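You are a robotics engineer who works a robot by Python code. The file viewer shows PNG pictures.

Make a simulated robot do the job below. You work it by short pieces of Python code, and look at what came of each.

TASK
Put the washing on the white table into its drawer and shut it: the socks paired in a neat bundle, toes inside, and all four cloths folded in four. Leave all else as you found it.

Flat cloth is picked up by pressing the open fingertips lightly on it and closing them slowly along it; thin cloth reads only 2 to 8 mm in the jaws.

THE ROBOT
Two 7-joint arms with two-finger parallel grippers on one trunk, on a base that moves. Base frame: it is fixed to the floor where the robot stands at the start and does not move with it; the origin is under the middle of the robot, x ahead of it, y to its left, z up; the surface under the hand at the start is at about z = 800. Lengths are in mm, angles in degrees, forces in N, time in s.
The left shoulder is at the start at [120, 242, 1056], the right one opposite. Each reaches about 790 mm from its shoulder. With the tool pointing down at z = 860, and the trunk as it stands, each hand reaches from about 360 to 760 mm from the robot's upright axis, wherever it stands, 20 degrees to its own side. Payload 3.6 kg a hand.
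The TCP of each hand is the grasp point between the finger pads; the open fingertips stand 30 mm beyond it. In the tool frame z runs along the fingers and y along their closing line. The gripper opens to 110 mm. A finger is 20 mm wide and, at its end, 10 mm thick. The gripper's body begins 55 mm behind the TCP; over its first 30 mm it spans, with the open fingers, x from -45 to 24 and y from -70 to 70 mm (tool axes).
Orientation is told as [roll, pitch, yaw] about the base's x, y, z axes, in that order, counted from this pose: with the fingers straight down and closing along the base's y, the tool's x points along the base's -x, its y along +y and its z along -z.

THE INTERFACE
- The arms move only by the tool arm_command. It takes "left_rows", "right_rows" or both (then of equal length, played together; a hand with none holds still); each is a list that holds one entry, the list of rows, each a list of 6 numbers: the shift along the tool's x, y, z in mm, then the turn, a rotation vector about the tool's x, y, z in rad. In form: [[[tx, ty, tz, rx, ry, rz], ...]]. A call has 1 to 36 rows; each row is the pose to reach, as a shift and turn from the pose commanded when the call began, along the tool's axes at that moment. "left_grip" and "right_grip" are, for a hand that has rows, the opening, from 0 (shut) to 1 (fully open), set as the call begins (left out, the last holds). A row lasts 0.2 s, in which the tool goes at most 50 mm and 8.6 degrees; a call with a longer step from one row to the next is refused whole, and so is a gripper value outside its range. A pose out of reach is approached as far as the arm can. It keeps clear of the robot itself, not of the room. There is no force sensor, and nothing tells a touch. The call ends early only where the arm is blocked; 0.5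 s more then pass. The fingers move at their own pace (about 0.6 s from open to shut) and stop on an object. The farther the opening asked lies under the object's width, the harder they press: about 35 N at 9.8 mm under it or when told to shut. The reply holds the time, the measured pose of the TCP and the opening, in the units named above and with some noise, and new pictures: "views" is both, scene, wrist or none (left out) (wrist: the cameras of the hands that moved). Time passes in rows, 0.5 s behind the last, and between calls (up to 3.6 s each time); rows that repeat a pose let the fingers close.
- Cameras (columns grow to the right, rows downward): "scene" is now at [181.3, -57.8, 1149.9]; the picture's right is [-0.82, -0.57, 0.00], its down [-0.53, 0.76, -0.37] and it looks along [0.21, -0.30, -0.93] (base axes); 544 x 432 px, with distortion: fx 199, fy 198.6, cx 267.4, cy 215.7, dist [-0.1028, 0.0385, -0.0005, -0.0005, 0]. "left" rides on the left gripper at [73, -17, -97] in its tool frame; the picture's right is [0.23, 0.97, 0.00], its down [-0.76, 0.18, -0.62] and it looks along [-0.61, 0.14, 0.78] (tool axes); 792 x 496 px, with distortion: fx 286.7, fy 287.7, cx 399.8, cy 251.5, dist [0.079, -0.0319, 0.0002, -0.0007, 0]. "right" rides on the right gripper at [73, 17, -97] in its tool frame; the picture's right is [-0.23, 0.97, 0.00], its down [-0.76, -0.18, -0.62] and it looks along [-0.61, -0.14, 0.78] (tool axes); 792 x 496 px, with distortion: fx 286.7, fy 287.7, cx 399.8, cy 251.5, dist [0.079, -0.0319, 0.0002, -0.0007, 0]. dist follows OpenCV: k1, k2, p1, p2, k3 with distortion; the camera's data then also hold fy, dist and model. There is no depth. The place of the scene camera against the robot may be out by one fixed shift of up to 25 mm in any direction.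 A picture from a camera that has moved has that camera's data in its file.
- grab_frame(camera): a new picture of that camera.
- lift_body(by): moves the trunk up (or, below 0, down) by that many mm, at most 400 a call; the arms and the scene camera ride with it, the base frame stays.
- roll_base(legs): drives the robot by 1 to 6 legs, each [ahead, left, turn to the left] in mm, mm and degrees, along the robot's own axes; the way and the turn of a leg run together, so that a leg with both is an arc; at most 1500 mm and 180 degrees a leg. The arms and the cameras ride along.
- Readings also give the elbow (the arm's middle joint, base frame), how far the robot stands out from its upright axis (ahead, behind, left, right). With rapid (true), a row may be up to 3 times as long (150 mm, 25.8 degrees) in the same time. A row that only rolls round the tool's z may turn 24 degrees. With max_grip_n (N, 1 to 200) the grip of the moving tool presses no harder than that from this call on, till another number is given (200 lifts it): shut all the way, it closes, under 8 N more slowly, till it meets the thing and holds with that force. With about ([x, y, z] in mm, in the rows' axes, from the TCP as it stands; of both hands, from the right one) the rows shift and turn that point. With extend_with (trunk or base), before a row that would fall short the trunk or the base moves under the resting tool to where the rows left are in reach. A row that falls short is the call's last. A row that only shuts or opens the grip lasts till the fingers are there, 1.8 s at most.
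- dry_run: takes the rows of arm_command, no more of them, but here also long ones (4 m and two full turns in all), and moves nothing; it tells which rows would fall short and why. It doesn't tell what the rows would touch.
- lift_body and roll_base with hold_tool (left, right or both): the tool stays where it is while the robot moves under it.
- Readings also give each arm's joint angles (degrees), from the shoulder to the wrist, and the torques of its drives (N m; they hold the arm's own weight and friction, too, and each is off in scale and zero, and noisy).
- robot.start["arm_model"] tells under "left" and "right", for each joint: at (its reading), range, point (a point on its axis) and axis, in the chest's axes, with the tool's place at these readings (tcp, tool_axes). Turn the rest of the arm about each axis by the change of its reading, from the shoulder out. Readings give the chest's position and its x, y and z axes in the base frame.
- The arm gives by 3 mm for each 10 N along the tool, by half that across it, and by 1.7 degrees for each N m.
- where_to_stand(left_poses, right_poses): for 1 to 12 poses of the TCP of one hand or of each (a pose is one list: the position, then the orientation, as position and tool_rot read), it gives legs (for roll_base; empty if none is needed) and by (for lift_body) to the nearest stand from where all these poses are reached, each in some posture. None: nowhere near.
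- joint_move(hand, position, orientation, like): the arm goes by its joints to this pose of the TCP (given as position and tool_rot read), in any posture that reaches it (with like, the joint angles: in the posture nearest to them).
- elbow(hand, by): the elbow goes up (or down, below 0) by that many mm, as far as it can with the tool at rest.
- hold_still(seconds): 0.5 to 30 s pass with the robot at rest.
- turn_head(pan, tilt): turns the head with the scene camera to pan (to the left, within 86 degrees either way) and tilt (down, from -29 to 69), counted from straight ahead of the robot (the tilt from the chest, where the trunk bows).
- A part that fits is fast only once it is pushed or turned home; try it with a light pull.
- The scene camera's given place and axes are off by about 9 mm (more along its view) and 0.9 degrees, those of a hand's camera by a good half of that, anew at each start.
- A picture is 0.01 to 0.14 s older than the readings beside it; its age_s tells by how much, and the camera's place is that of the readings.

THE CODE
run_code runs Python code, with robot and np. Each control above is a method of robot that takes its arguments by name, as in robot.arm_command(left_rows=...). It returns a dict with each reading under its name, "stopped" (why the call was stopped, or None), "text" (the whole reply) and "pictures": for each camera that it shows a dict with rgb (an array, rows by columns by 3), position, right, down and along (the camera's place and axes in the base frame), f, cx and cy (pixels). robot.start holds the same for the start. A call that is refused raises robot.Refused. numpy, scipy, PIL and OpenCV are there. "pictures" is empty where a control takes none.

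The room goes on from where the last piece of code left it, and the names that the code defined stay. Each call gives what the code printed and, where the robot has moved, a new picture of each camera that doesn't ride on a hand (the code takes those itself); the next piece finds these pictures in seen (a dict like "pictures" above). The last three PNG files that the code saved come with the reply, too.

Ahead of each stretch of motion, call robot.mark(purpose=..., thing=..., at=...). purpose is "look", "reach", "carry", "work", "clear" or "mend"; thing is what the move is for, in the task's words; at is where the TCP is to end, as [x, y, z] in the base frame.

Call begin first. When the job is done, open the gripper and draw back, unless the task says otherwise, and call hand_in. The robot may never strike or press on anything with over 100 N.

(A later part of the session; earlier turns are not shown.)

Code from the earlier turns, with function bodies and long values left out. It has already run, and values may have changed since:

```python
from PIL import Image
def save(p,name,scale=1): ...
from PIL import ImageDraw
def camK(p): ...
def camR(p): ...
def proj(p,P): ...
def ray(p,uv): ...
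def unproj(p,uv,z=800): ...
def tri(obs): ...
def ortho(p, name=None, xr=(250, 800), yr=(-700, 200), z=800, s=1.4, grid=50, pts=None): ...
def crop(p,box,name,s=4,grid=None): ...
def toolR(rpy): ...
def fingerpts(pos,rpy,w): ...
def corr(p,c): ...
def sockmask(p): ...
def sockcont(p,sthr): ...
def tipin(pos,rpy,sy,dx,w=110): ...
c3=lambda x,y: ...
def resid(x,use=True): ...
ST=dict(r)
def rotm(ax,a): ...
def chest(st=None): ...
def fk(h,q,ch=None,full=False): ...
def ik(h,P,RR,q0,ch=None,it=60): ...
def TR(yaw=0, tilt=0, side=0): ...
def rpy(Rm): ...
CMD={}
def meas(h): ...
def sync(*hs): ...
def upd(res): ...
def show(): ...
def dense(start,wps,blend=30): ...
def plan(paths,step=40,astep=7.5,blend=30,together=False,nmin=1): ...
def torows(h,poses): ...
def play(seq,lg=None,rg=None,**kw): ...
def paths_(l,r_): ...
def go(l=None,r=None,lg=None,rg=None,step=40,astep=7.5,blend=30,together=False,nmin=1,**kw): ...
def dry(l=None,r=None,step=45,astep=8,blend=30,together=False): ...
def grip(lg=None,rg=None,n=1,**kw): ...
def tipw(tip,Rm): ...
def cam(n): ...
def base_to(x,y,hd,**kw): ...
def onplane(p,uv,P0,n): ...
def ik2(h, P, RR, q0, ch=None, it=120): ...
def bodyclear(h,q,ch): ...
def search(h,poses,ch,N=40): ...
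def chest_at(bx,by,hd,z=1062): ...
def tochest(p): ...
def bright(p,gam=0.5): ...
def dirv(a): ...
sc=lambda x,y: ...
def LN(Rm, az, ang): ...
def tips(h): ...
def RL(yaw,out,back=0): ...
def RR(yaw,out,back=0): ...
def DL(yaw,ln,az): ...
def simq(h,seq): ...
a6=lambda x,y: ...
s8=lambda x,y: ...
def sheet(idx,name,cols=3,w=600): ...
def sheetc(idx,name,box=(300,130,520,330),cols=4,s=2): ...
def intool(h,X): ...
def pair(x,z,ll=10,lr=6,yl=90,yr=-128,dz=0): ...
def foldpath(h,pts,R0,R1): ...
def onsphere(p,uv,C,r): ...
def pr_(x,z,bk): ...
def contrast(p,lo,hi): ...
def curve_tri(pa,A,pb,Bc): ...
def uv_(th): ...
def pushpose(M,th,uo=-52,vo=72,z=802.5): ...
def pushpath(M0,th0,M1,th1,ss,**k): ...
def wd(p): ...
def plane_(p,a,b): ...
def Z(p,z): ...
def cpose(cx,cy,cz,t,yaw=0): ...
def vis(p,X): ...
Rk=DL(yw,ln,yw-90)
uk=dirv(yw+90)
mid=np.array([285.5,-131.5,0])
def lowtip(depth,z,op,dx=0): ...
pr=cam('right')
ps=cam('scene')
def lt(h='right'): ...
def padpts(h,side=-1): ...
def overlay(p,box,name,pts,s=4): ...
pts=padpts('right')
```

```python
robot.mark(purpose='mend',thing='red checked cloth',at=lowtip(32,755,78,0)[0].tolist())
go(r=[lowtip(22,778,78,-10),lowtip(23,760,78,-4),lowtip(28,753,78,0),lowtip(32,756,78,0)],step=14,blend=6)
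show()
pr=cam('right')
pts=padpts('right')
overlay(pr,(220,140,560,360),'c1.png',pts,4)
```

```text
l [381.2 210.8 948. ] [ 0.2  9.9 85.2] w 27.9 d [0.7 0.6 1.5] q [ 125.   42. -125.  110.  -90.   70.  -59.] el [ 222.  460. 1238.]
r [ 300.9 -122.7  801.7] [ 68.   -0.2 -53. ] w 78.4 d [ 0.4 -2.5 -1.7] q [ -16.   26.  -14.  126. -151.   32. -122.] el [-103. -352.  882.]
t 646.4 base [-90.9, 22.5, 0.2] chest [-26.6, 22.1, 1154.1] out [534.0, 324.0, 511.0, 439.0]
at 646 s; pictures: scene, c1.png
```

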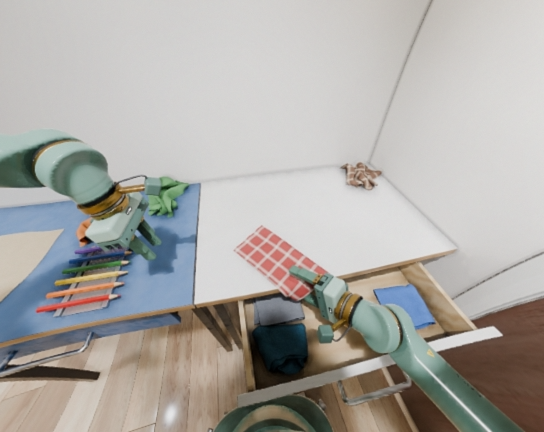

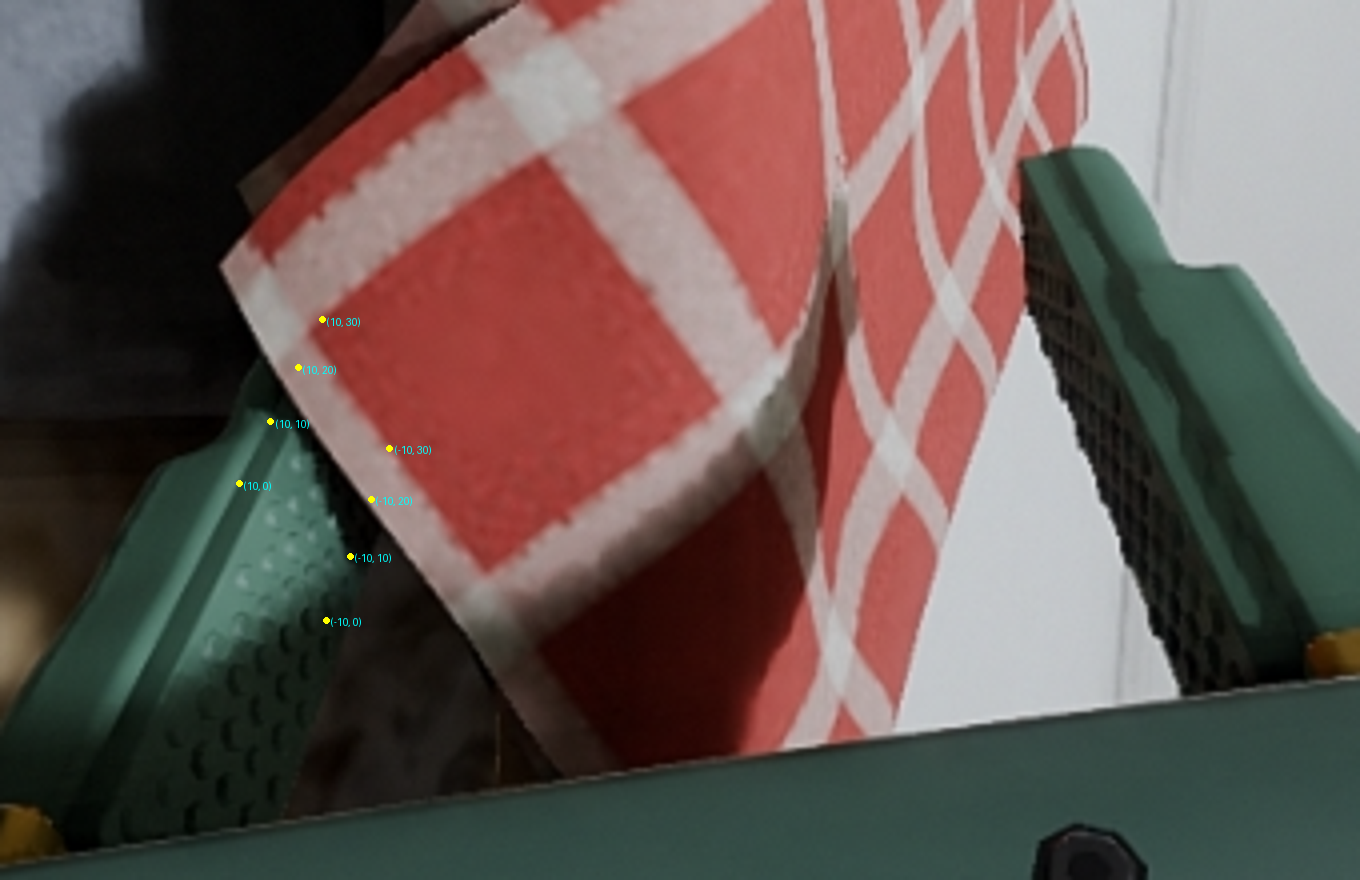

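```python
pts={'bot':(278,-98,751),'top':(278,-106,761),'s1':(278,-111,769),'s2':(292,-139,786)}
overlay(pr,(220,140,560,360),'c1.png',pts,4)
for k,X in pts.items(): print(k,intool('right',X).round(1))
crop(seen['scene'],(250,240,370,340),'c2.png',8,20)
```

```text
bot [ 33.5 -48.3  15.8]
top [ 27.1 -40.8   7.6]
s1 [ 23.1 -34.5   1.8]
s2 [ -7.7 -20.9  -9.8]
at 646 s; pictures: c1.png, c2.png
```

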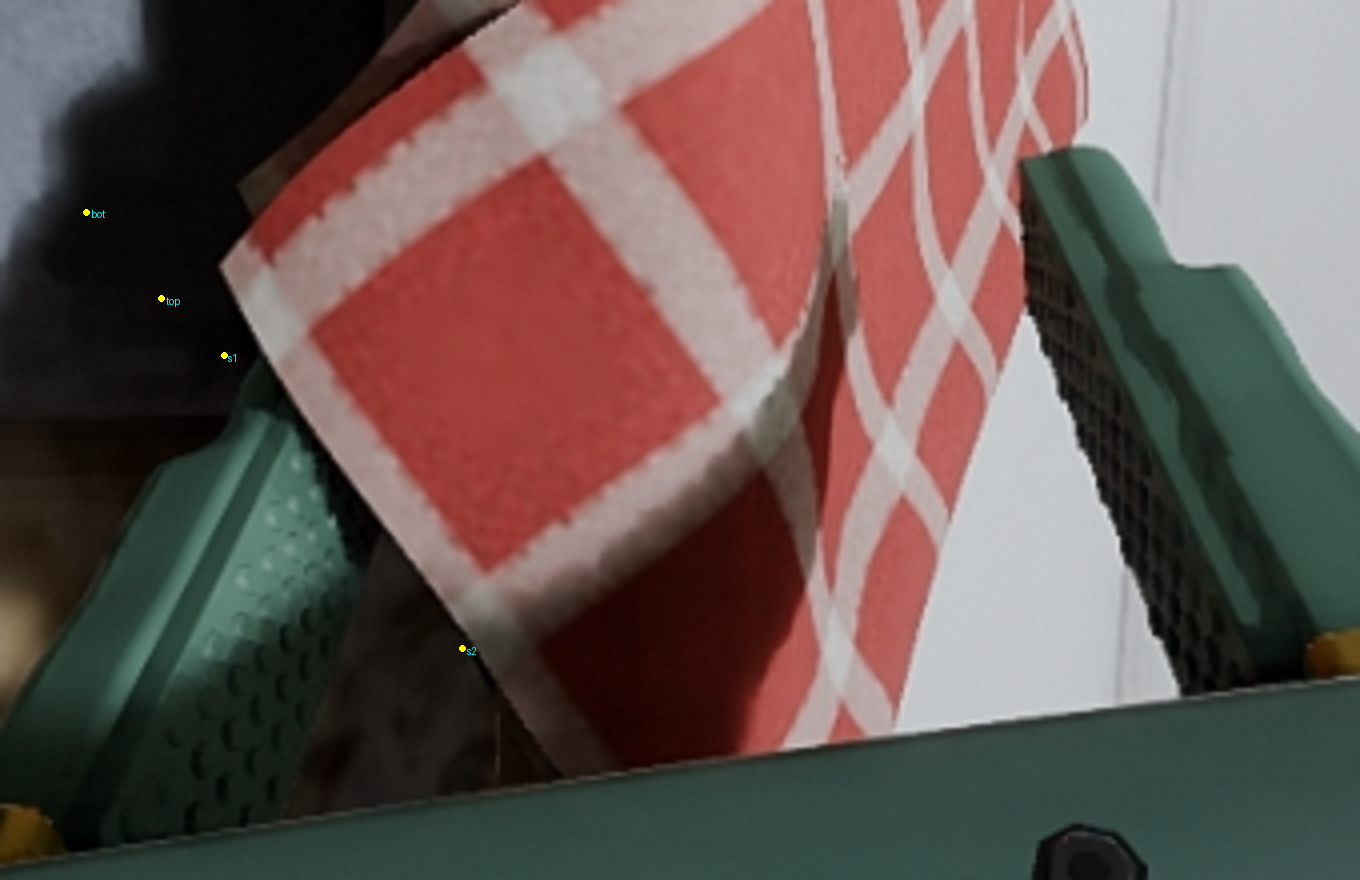

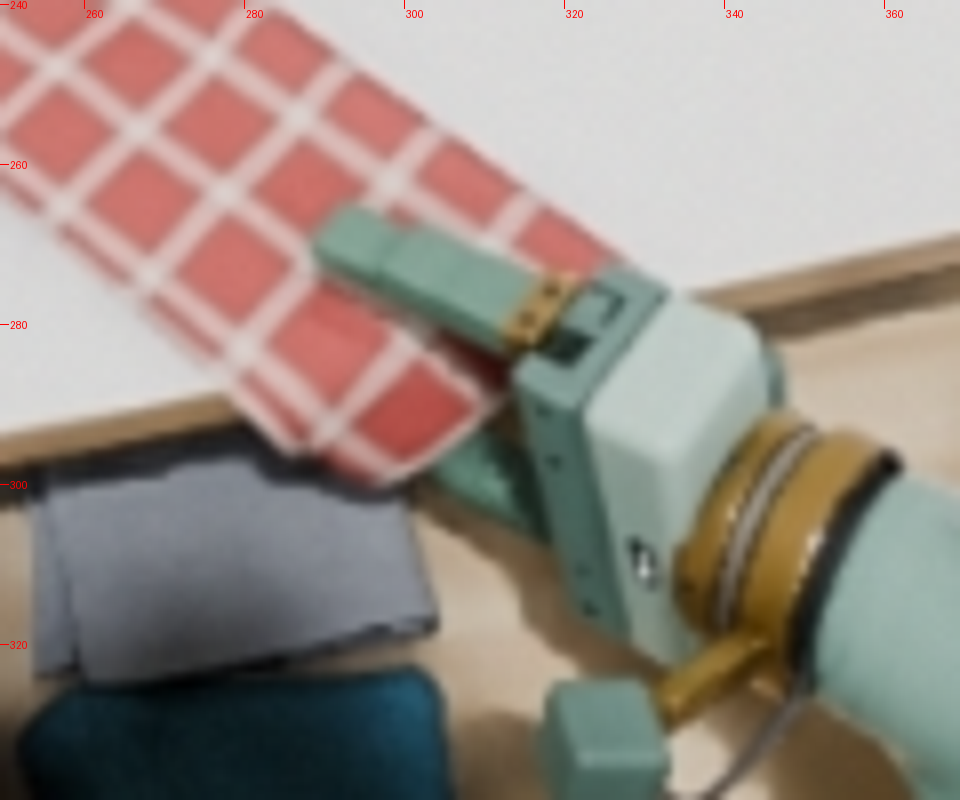

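```python
ps=cam('scene'); pr=cam('right')
crop(ps,(275,265,335,315),'c2.png',16,5)
save(bright(pr) if False else pr,'r.png')
a=np.asarray(pr['rgb']).astype(float); b=dict(pr); b['rgb']=np.clip(255*(a/255)**0.5,0,255)
crop(b,(240,120,420,340),'c1.png',5,20)
```

```text
at 646 s; pictures: c2.png, r.png, c1.png
```

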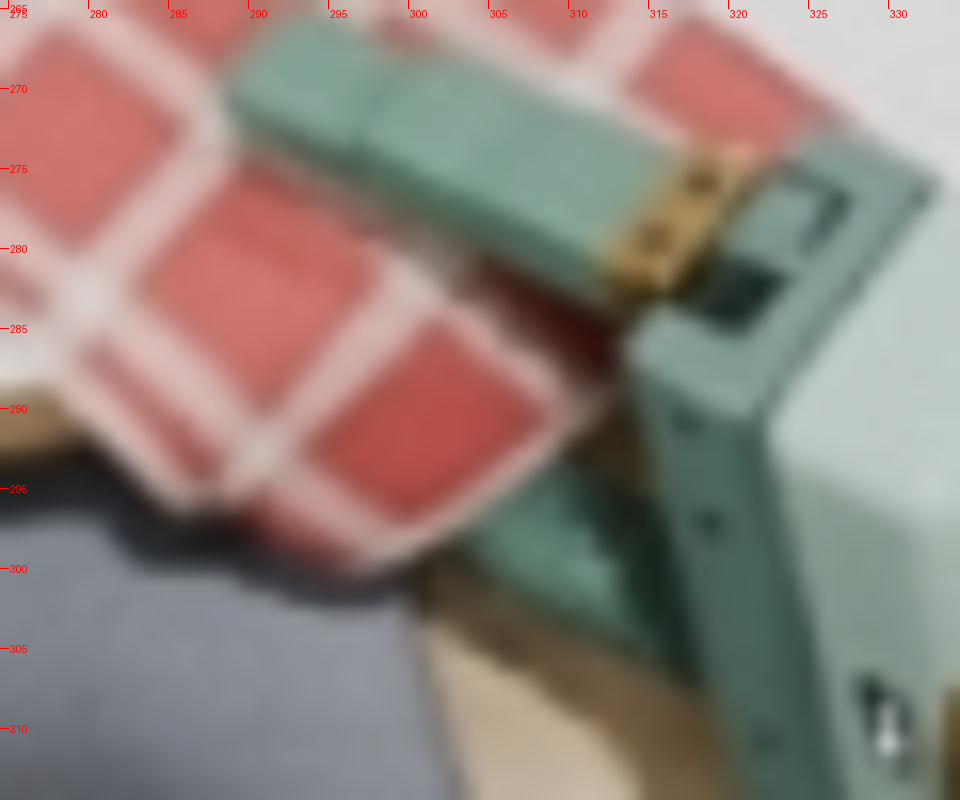

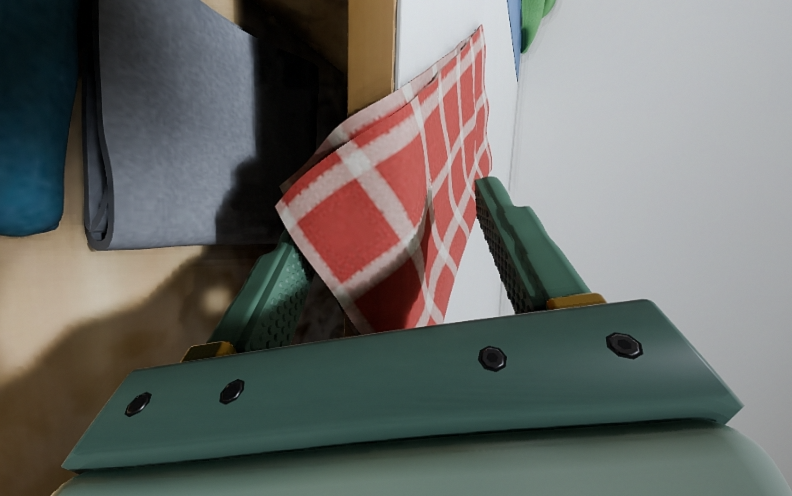

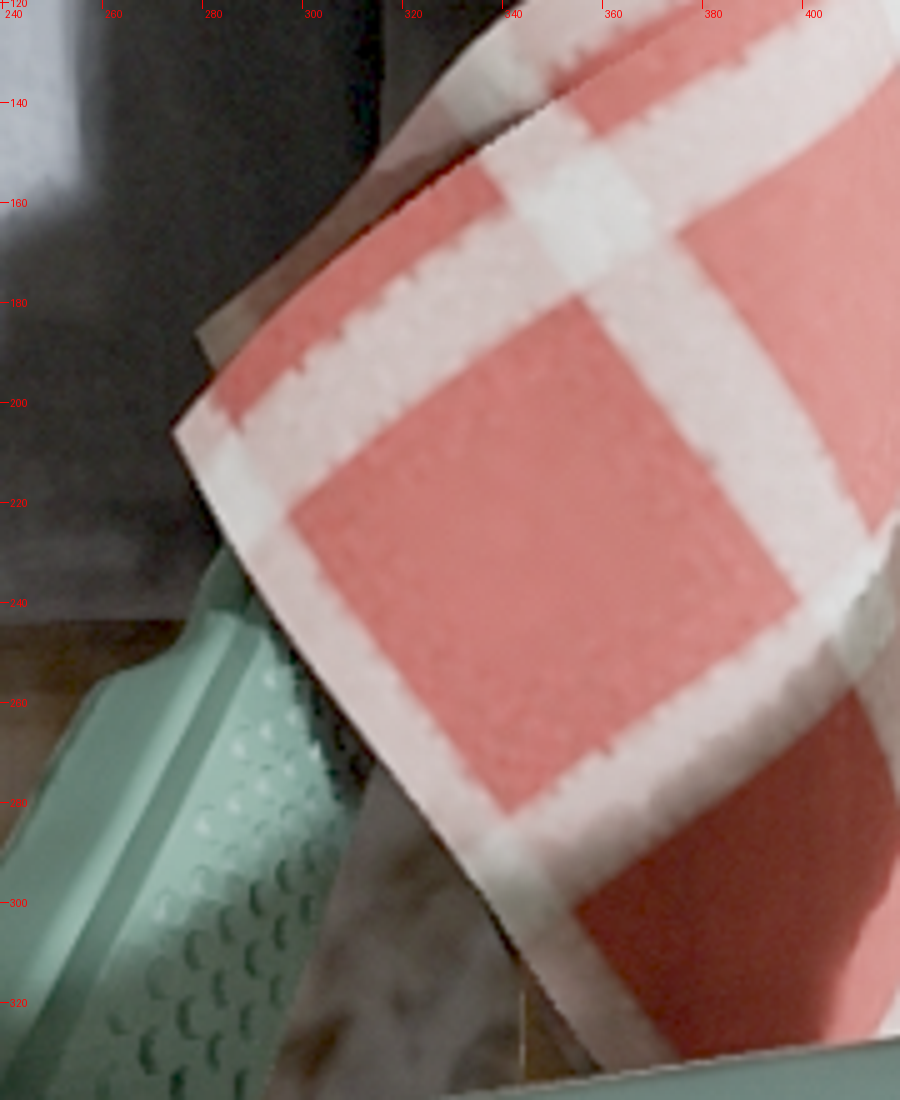

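```python
for k,(a,b) in {'corner':((296.3,300.6),(274,206)),'sq1':((300,297),(297,222)),'sq2':((309,290),(341,283)),'sq3':((293,292),(355,178)),'sq4':((302,283.5),(400,240)),'s2':((311.5,290.5),(337,301))}.items():
    X,e=tri([(ps,a),(pr,b)]);print(k,X.round(1),np.round(e,1),intool('right',X).round(1))
print([ (k,np.round(proj(ps,v),1)) for k,v in padpts('right',1).items() if k[1]==30])
```

```text
corner [ 279.6 -101.5  765.2] [1.4 1.4] [ 29.8 -35.4   9.8]
sq1 [ 281.9 -108.9  775.8] [0.7 0.7] [ 22.5 -26.6   3.3]
sq2 [ 289.8 -131.9  790.4] [1.3 1.3] [ -0.7 -15.9  -9.1]
sq3 [290.1 -91.6 795. ] [0.4 0.4] [31.4 -2.4 11.9]
sq4 [ 301.1 -114.6  809.5] [1.5 1.5] [6.3 9.1 1.7]
s2 [ 287.4 -138.   790.4] [0.9 0.9] [ -4.1 -18.  -14.3]
[((-10, 30), array([[294.1, 266.7]])), ((10, 30), array([[289.1, 271.9]]))]
at 646 s; pictures: none, as the robot has not moved
```

```python
robot.mark(purpose='reach',thing='red checked cloth',at=lowtip(32,795,78,-15)[0].tolist())
go(r=[lowtip(32,768,78,-1),lowtip(32,776,78,-8),lowtip(32,785,78,-13),lowtip(32,795,78,-16)],step=9,blend=4)
show()
pr=cam('right')
pts=padpts('right')
overlay(pr,(220,140,560,360),'c1.png',pts,4)
crop(cam('scene'),(250,240,370,340),'c2.png',8,20)
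```

```text
l [381.2 210.8 947.8] [ 0.2  9.9 85.2] w 27.9 d [0.7 0.6 1.3] q [ 125.   42. -125.  110.  -90.   70.  -59.] el [ 222.  460. 1238.]
r [ 285.8 -120.   842.7] [ 68.   -0.2 -53. ] w 78.4 d [1.3 0.2 0.3] q [ -19.   25.  -12.  136. -157.   40. -119.] el [-119. -348.  887.]
t 648.2 base [-90.9, 22.5, 0.2] chest [-26.4, 22.2, 1154.1] out [535.0, 324.0, 511.0, 436.0]
at 648 s; pictures: scene, c1.png, c2.png
```

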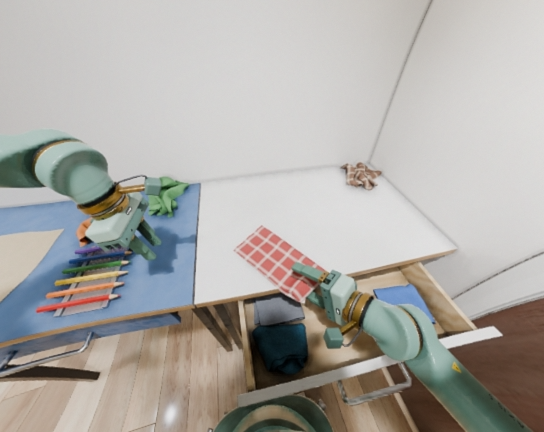

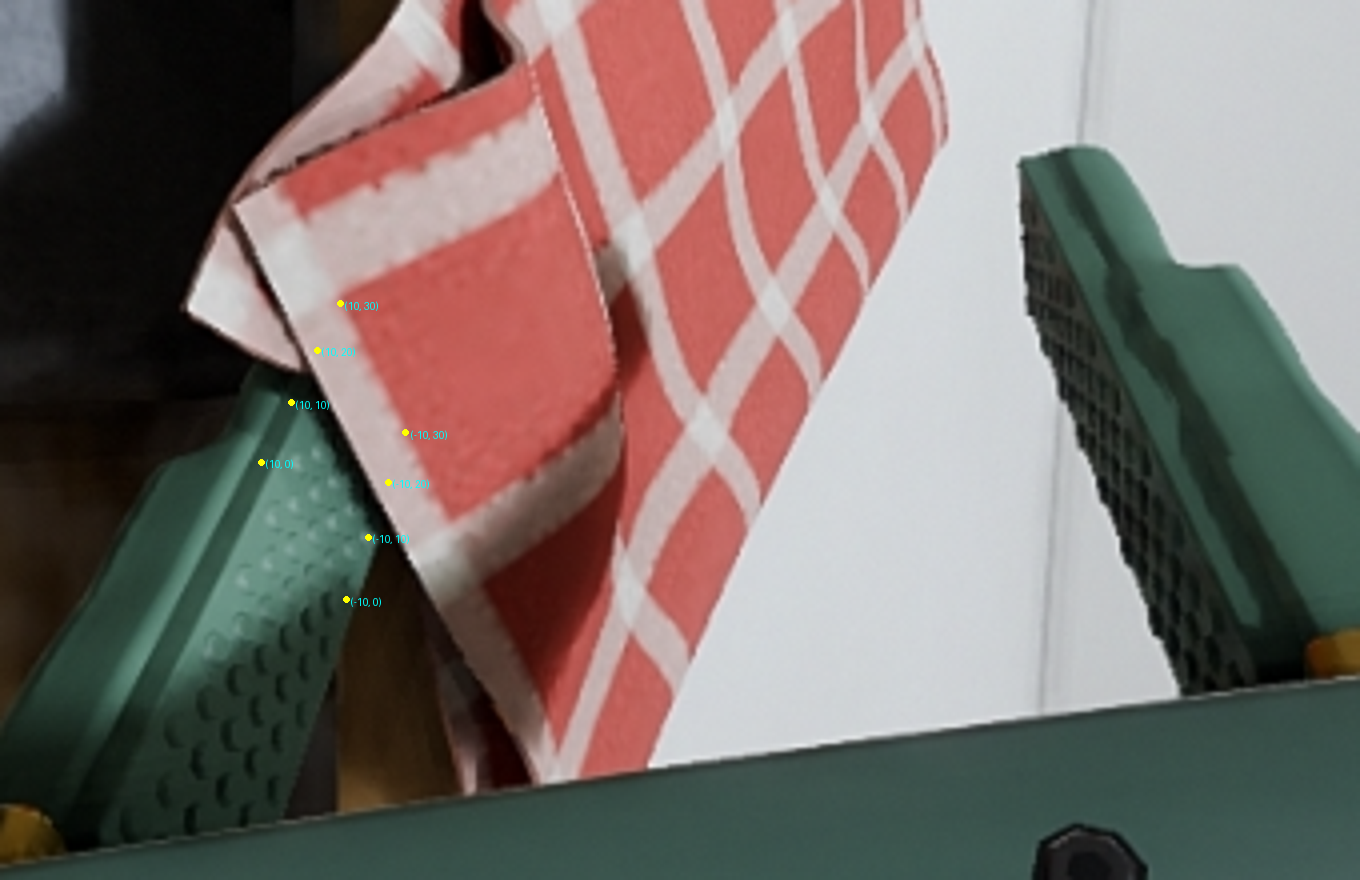

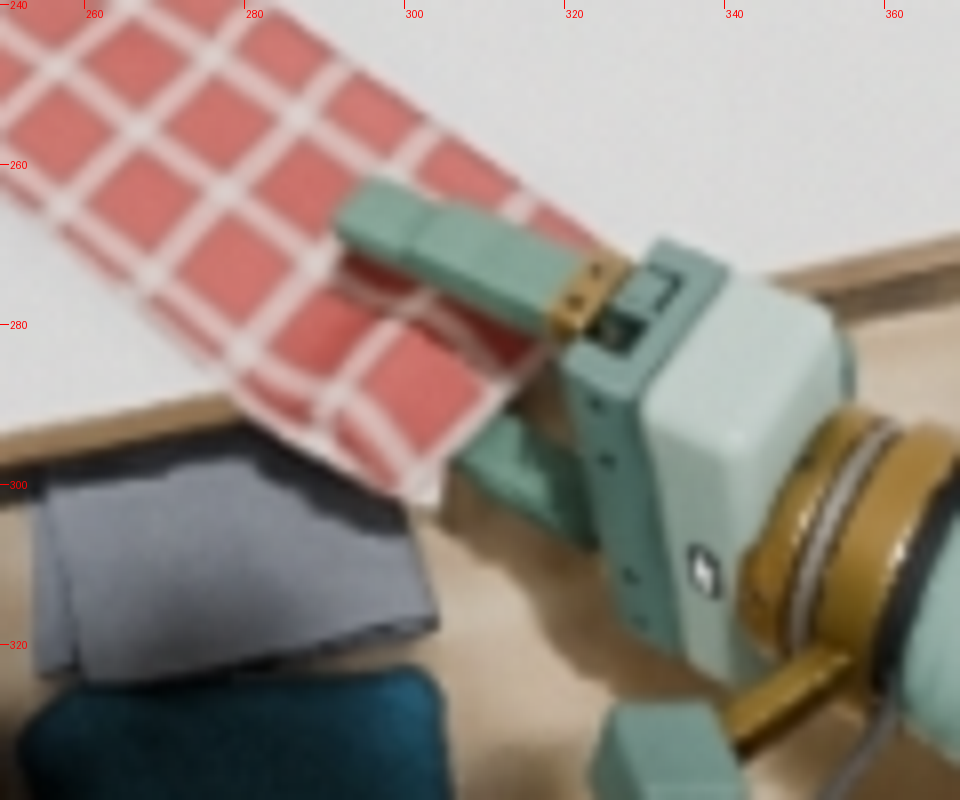

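```python
ps=cam('scene'); pr=cam('right')
crop(ps,(275,265,335,315),'c2.png',16,5)
a=np.asarray(pr['rgb']).astype(float); b=dict(pr); b['rgb']=np.clip(255*(a/255)**0.6,0,255)
crop(b,(240,120,420,340),'c1.png',5,20)
```

```text
at 648 s; pictures: c2.png, c1.png
```

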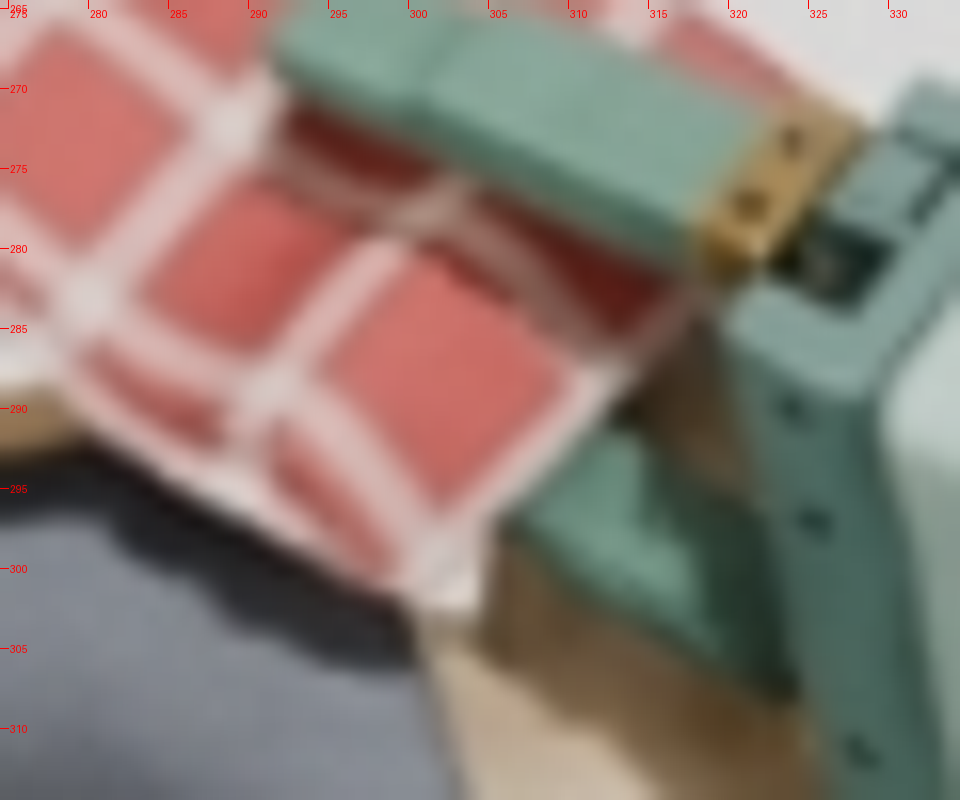

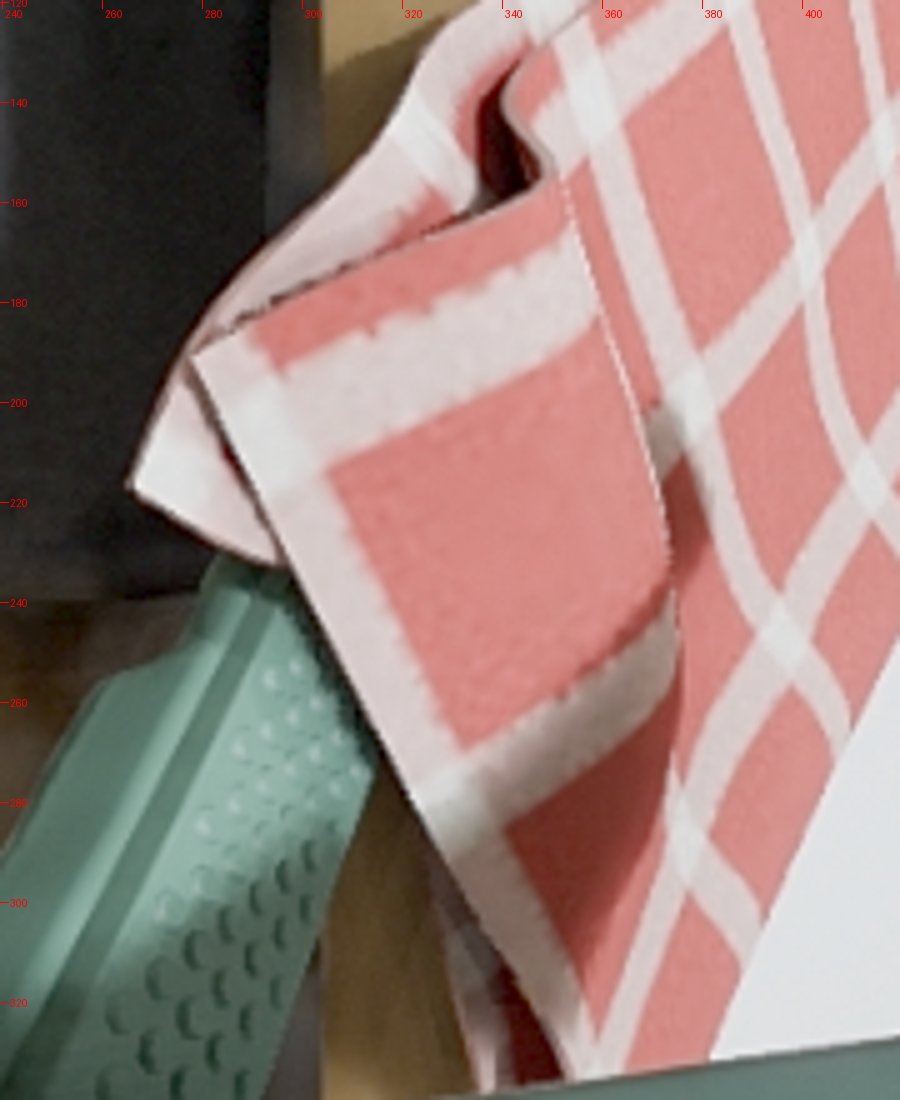

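```python
for k,(a,b) in {'corner':((300,302),(278,191)),'sq1':((302,296.5),(305,213)),'sq2':((310,288),(333,270)),'s2':((312.5,288.5),(325,288)),'bc':((304.3,302.5),(265,217)),'hump':((291.5,289),(357,172))}.items():
    X,e=tri([(ps,a),(pr,b)]);print(k,X.round(1),np.round(e,1),intool('right',X).round(1))
```

```text
corner [255.9 -97.5 815.9] [0. 0.] [ 35.9 -28.7   0.4]
sq1 [ 266.4 -104.5  818.2] [0.5 0.5] [ 24.  -25.    3.4]
sq2 [ 282.6 -128.1  819. ] [1. 1.] [ -4.6 -24.8   1.9]
s2 [ 281.9 -135.5  815.2] [0.1 0.1] [-10.1 -30.1  -1.2]
bc [ 253.7 -106.9  812.9] [0.6 0.6] [ 29.7 -34.3  -5.3]
hump [285.5 -85.  826.9] [0.9 0.9] [28.2 -6.8 25.2]
at 648 s; pictures: none, as the robot has not moved
```

```python
P0=CMD['right'][0].copy()
T=P0-17*uk+[0,0,-15]
robot.mark(purpose='reach',thing='red checked cloth',at=T.tolist())
go(r=[(T,Rk)],rg=0,nmin=7,max_grip_n=25)
show()
if ST['right_grip_width']>8:
    upd(robot.hold_still(seconds=0.6)); show()
pr=cam('right'); save(pr,'r.png')
crop(cam('scene'),(220,210,380,340),'c2.png',6,20)
crop(pr,(280,120,520,340),'c1.png',4,20)
```

```text
l [381.2 210.8 947.9] [ 0.2 10.  85.1] w 27.9 d [0.7 0.6 1.4] q [ 125.   42. -125.  110.  -90.   70.  -59.] el [ 222.  460. 1238.]
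r [ 272.3 -130.8  826.4] [ 67.9  -0.2 -53. ] w 14.2 d [ 1.4 -0.4 -1. ] q [ -23.   28.  -11.  134. -153.   33. -120.] el [-134. -358.  904.]
t 650.1 base [-90.9, 22.5, 0.2] chest [-26.5, 22.2, 1154.1] out [535.0, 324.0, 511.0, 450.0]
l [381.2 210.8 947.9] [ 0.2 10.  85.1] w 27.9 d [0.7 0.6 1.4] q [ 125.   42. -125.  110.  -90.   70.  -59.] el [ 222.  460. 1238.]
r [ 272.3 -130.7  826.2] [ 67.9  -0.4 -52.9] w 2.4 d [ 1.4 -0.3 -1.2] q [ -23.   28.  -11.  134. -153.   33. -120.] el [-134. -358.  904.]
t 650.8 base [-90.9, 22.5, 0.2] chest [-26.5, 22.2, 1154.1] out [535.0, 324.0, 511.0, 450.0]
at 651 s; pictures: scene, r.png, c2.png, c1.png
```

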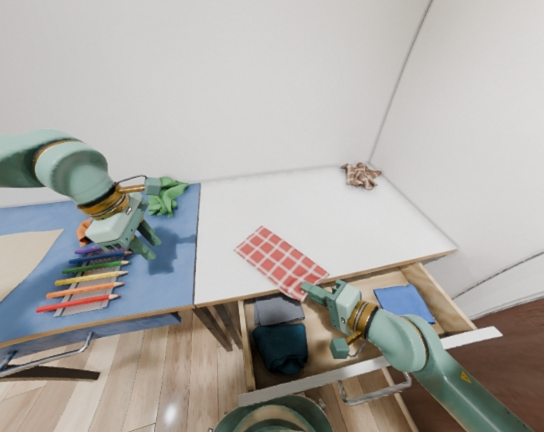

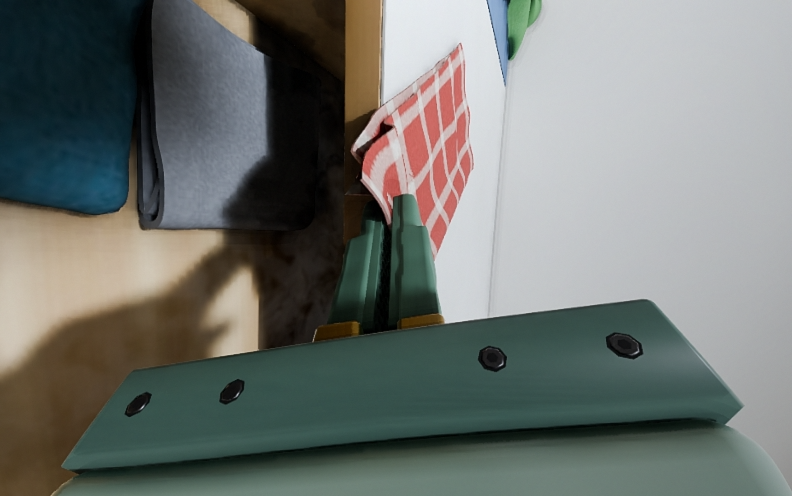

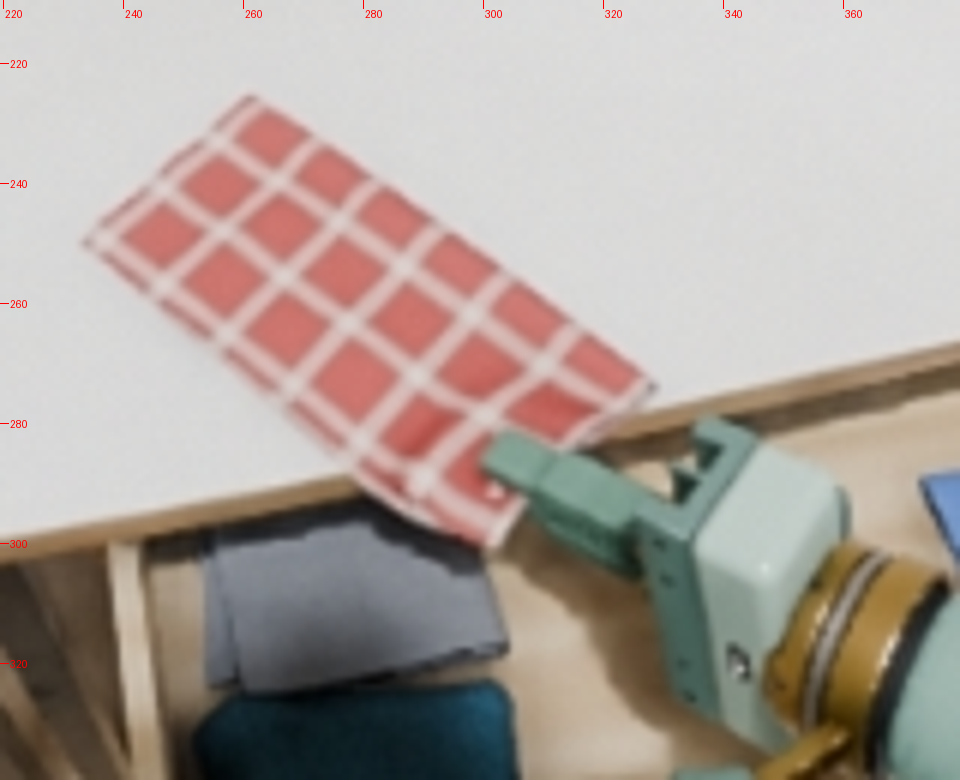

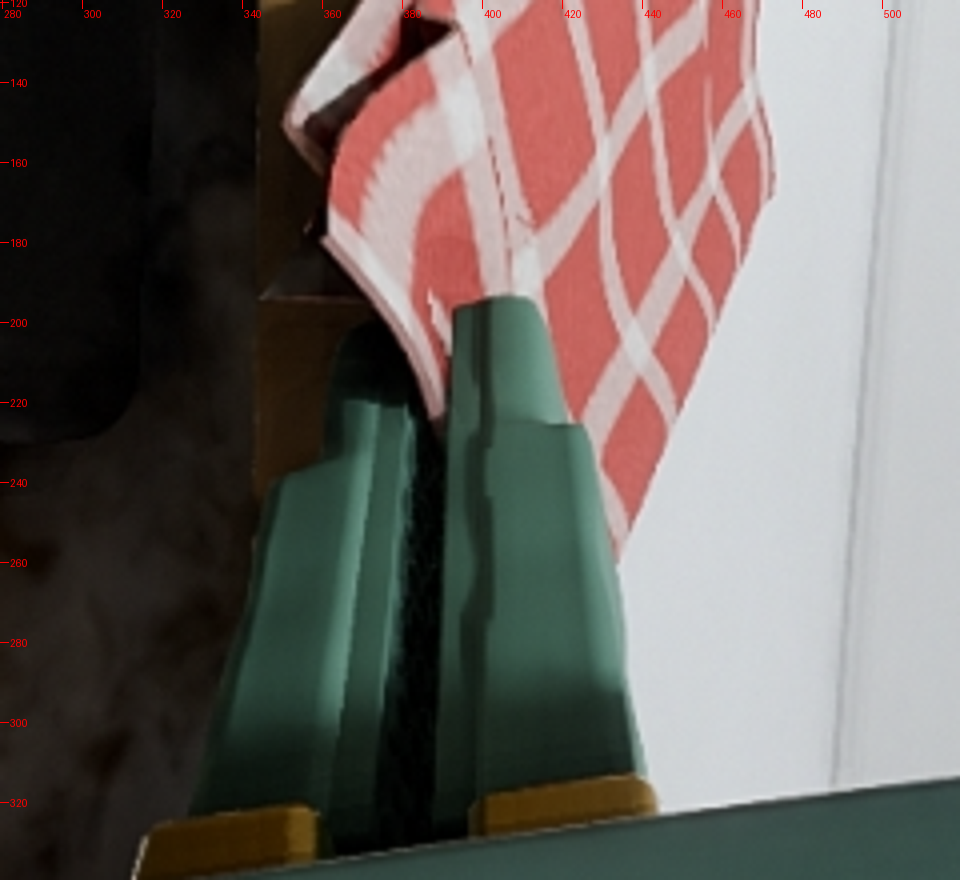

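```python
pr=cam('right'); print(pr.get('age_s'))
a=np.asarray(pr['rgb']).astype(float); b=dict(pr); b['rgb']=np.clip(255*(a/255)**0.45,0,255)
crop(b,(330,100,450,260),'c1.png',7,10)
crop(cam('scene'),(275,265,335,315),'c2.png',16,5)
```

```text
0.13
at 651 s; pictures: c1.png, c2.png
```

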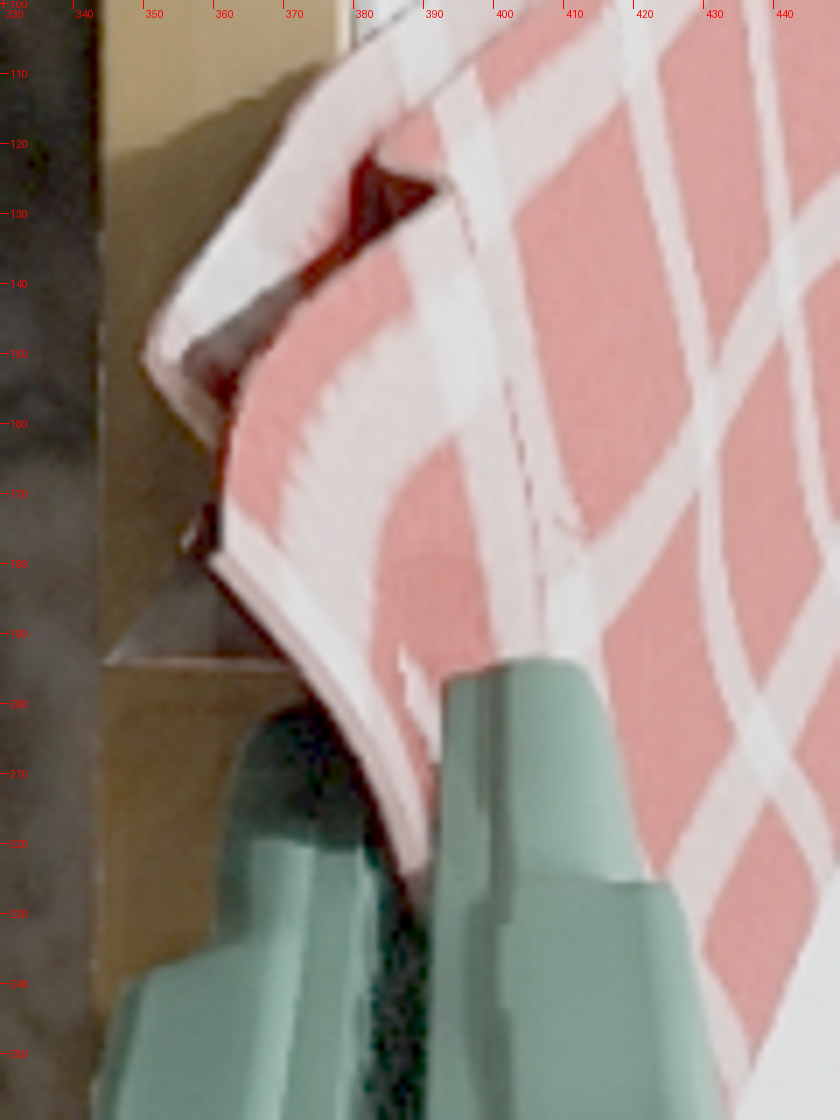

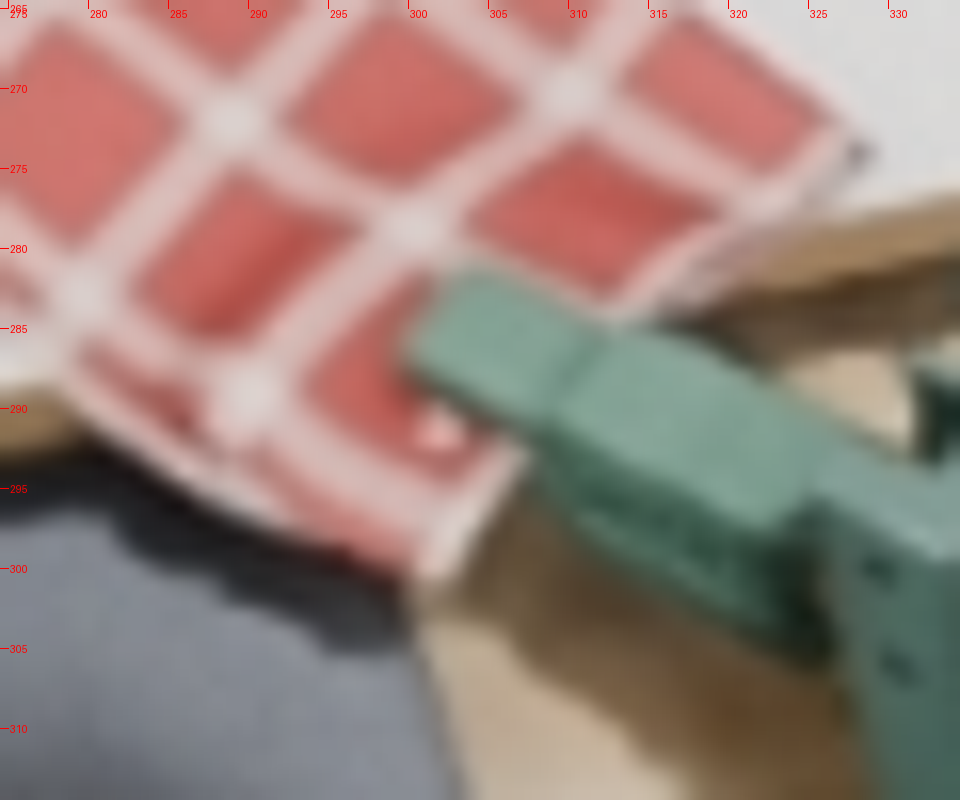

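```python
T0=CMD['right'][0].copy()
T=T0-12*uk+[0,0,22]
robot.mark(purpose='carry',thing='red checked cloth',at=T.tolist())
print(dry(r=[(T,Rk)]))
go(r=[(T,Rk)],nmin=3)
show()
pr=cam('right'); 
a=np.asarray(pr['rgb']).astype(float); b=dict(pr); b['rgb']=np.clip(255*(a/255)**0.5,0,255)
crop(b,(300,80,480,280),'c1.png',5,10)
crop(cam('scene'),(270,255,350,325),'c2.png',12,5)
```

```text
1 rows: every row is in reach
every row is in reach
l [381.1 210.9 948. ] [ 0.2 10.  85.2] w 27.9 d [0.6 0.7 1.5] q [ 125.   42. -125.  110.  -90.   70.  -59.] el [ 222.  460. 1238.]
r [ 261.2 -136.9  847.6] [ 67.9  -0.4 -52.9] w 2.5 d [-0.1  0.7 -1.8] q [ -25.   29.   -8.  139. -154.   36. -119.] el [-140. -364.  910.]
t 651.8 base [-90.9, 22.5, 0.2] chest [-26.7, 22.2, 1154.1] out [534.0, 324.0, 511.0, 457.0]
at 652 s; pictures: scene, c1.png, c2.png
```

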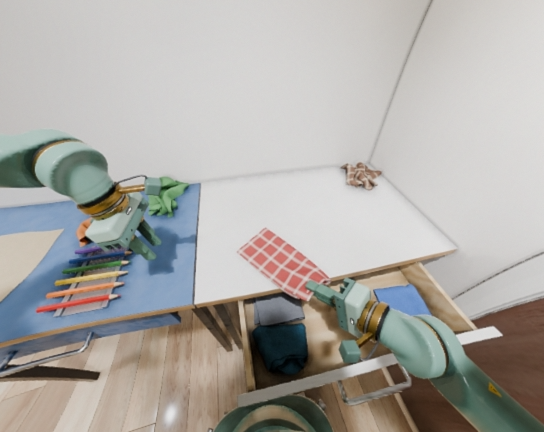

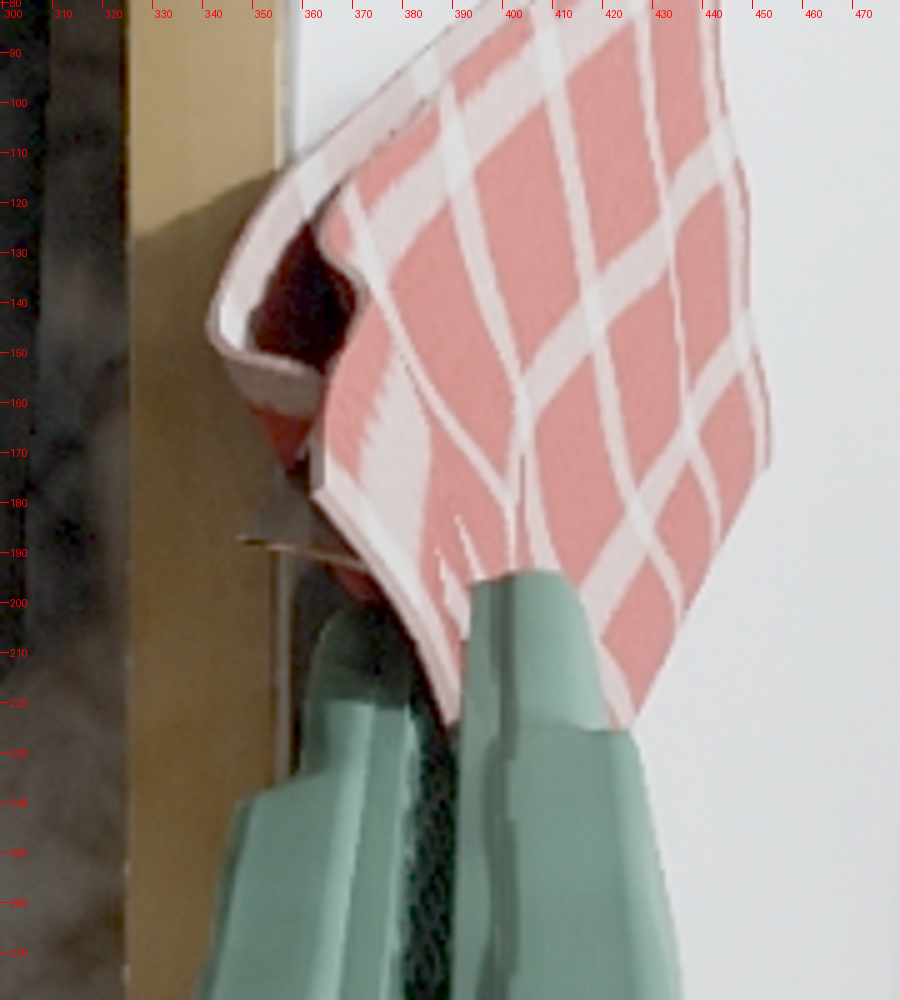

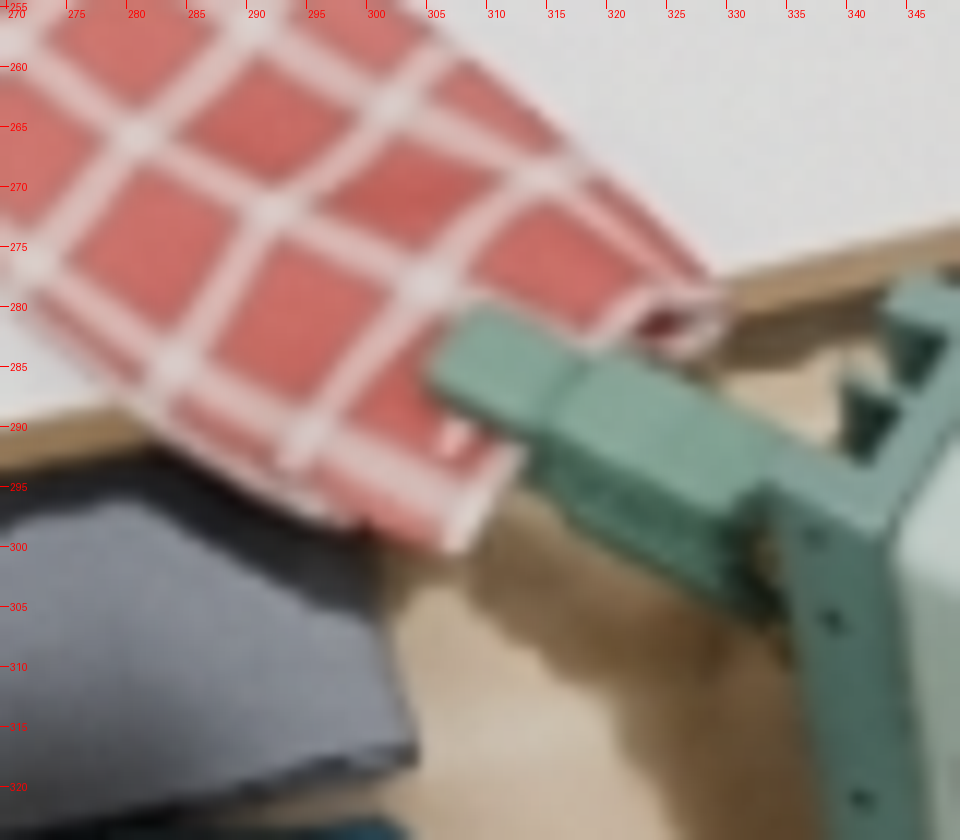

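```python
T1=CMD['right'][0].copy()
path=[(T1+[22,-14,14],DL(-47,62,-136)),((360,-185,895),DL(-34,42,-122)),((395,-165,985),LN(TR(-24,-5),-115,18)),((385,-150,1045),TR(-15,-10)),((330,-155,1048),TR(-8,-12)),((255,-160,1035),TR(-2,-14))]
path=[(np.array(p,float),R) for p,R in path]
for q in path: print(q[0],np.round(wd(q),0))
print(dry(r=path))
```

```text
[ 283.3 -151.6  863.4] 265
[ 360. -185.  895.] 329
[ 395. -165.  985.] 394
[ 385. -150. 1045.] 437
[ 330. -155. 1048.] 391
[ 255. -160. 1035.] 322
14 rows: every row is in reach
every row is in reach
at 652 s; pictures: scene
```

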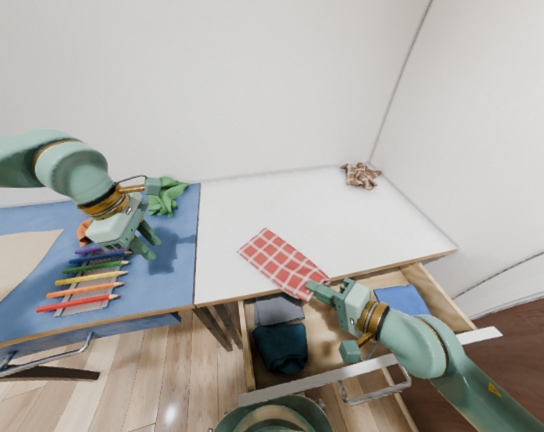

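```python
path2=path+[(np.array([236,-165,985.]),TR(0,-10)),(np.array([236,-168,945.]),TR(1,-8))]
print(dry(r=path2))
robot.mark(purpose='carry',thing='red checked cloth',at=[236,-168,945])
go(r=path2,step=30,astep=6)
upd(robot.hold_still(seconds=1.0))
show()
pr=cam('right'); save(pr,'r.png'); ps=cam('scene'); pl=cam('left'); save(pl,'l.png')
crop(ps,(240,200,420,400),'c2.png',5,20)
```

```text
16 rows: every row is in reach
every row is in reach
l [380.8 210.8 947.6] [ 0.2 10.  85.1] w 27.9 d [0.3 0.6 1.1] q [ 125.   42. -125.  110.  -90.   70.  -59.] el [ 222.  460. 1238.]
r [ 234.6 -168.9  942.8] [-0.4  7.9  1. ] w 2.5 d [-1.4 -0.9 -2.2] q [  83.   52.  -76.  138. -132.  123. -138.] el [ 200. -449. 1098.]
t 657.8 base [-90.9, 22.5, 0.2] chest [-26.4, 22.2, 1155.4] out [534.0, 324.0, 511.0, 540.0]
at 658 s; pictures: scene, r.png, l.png, c2.png
```

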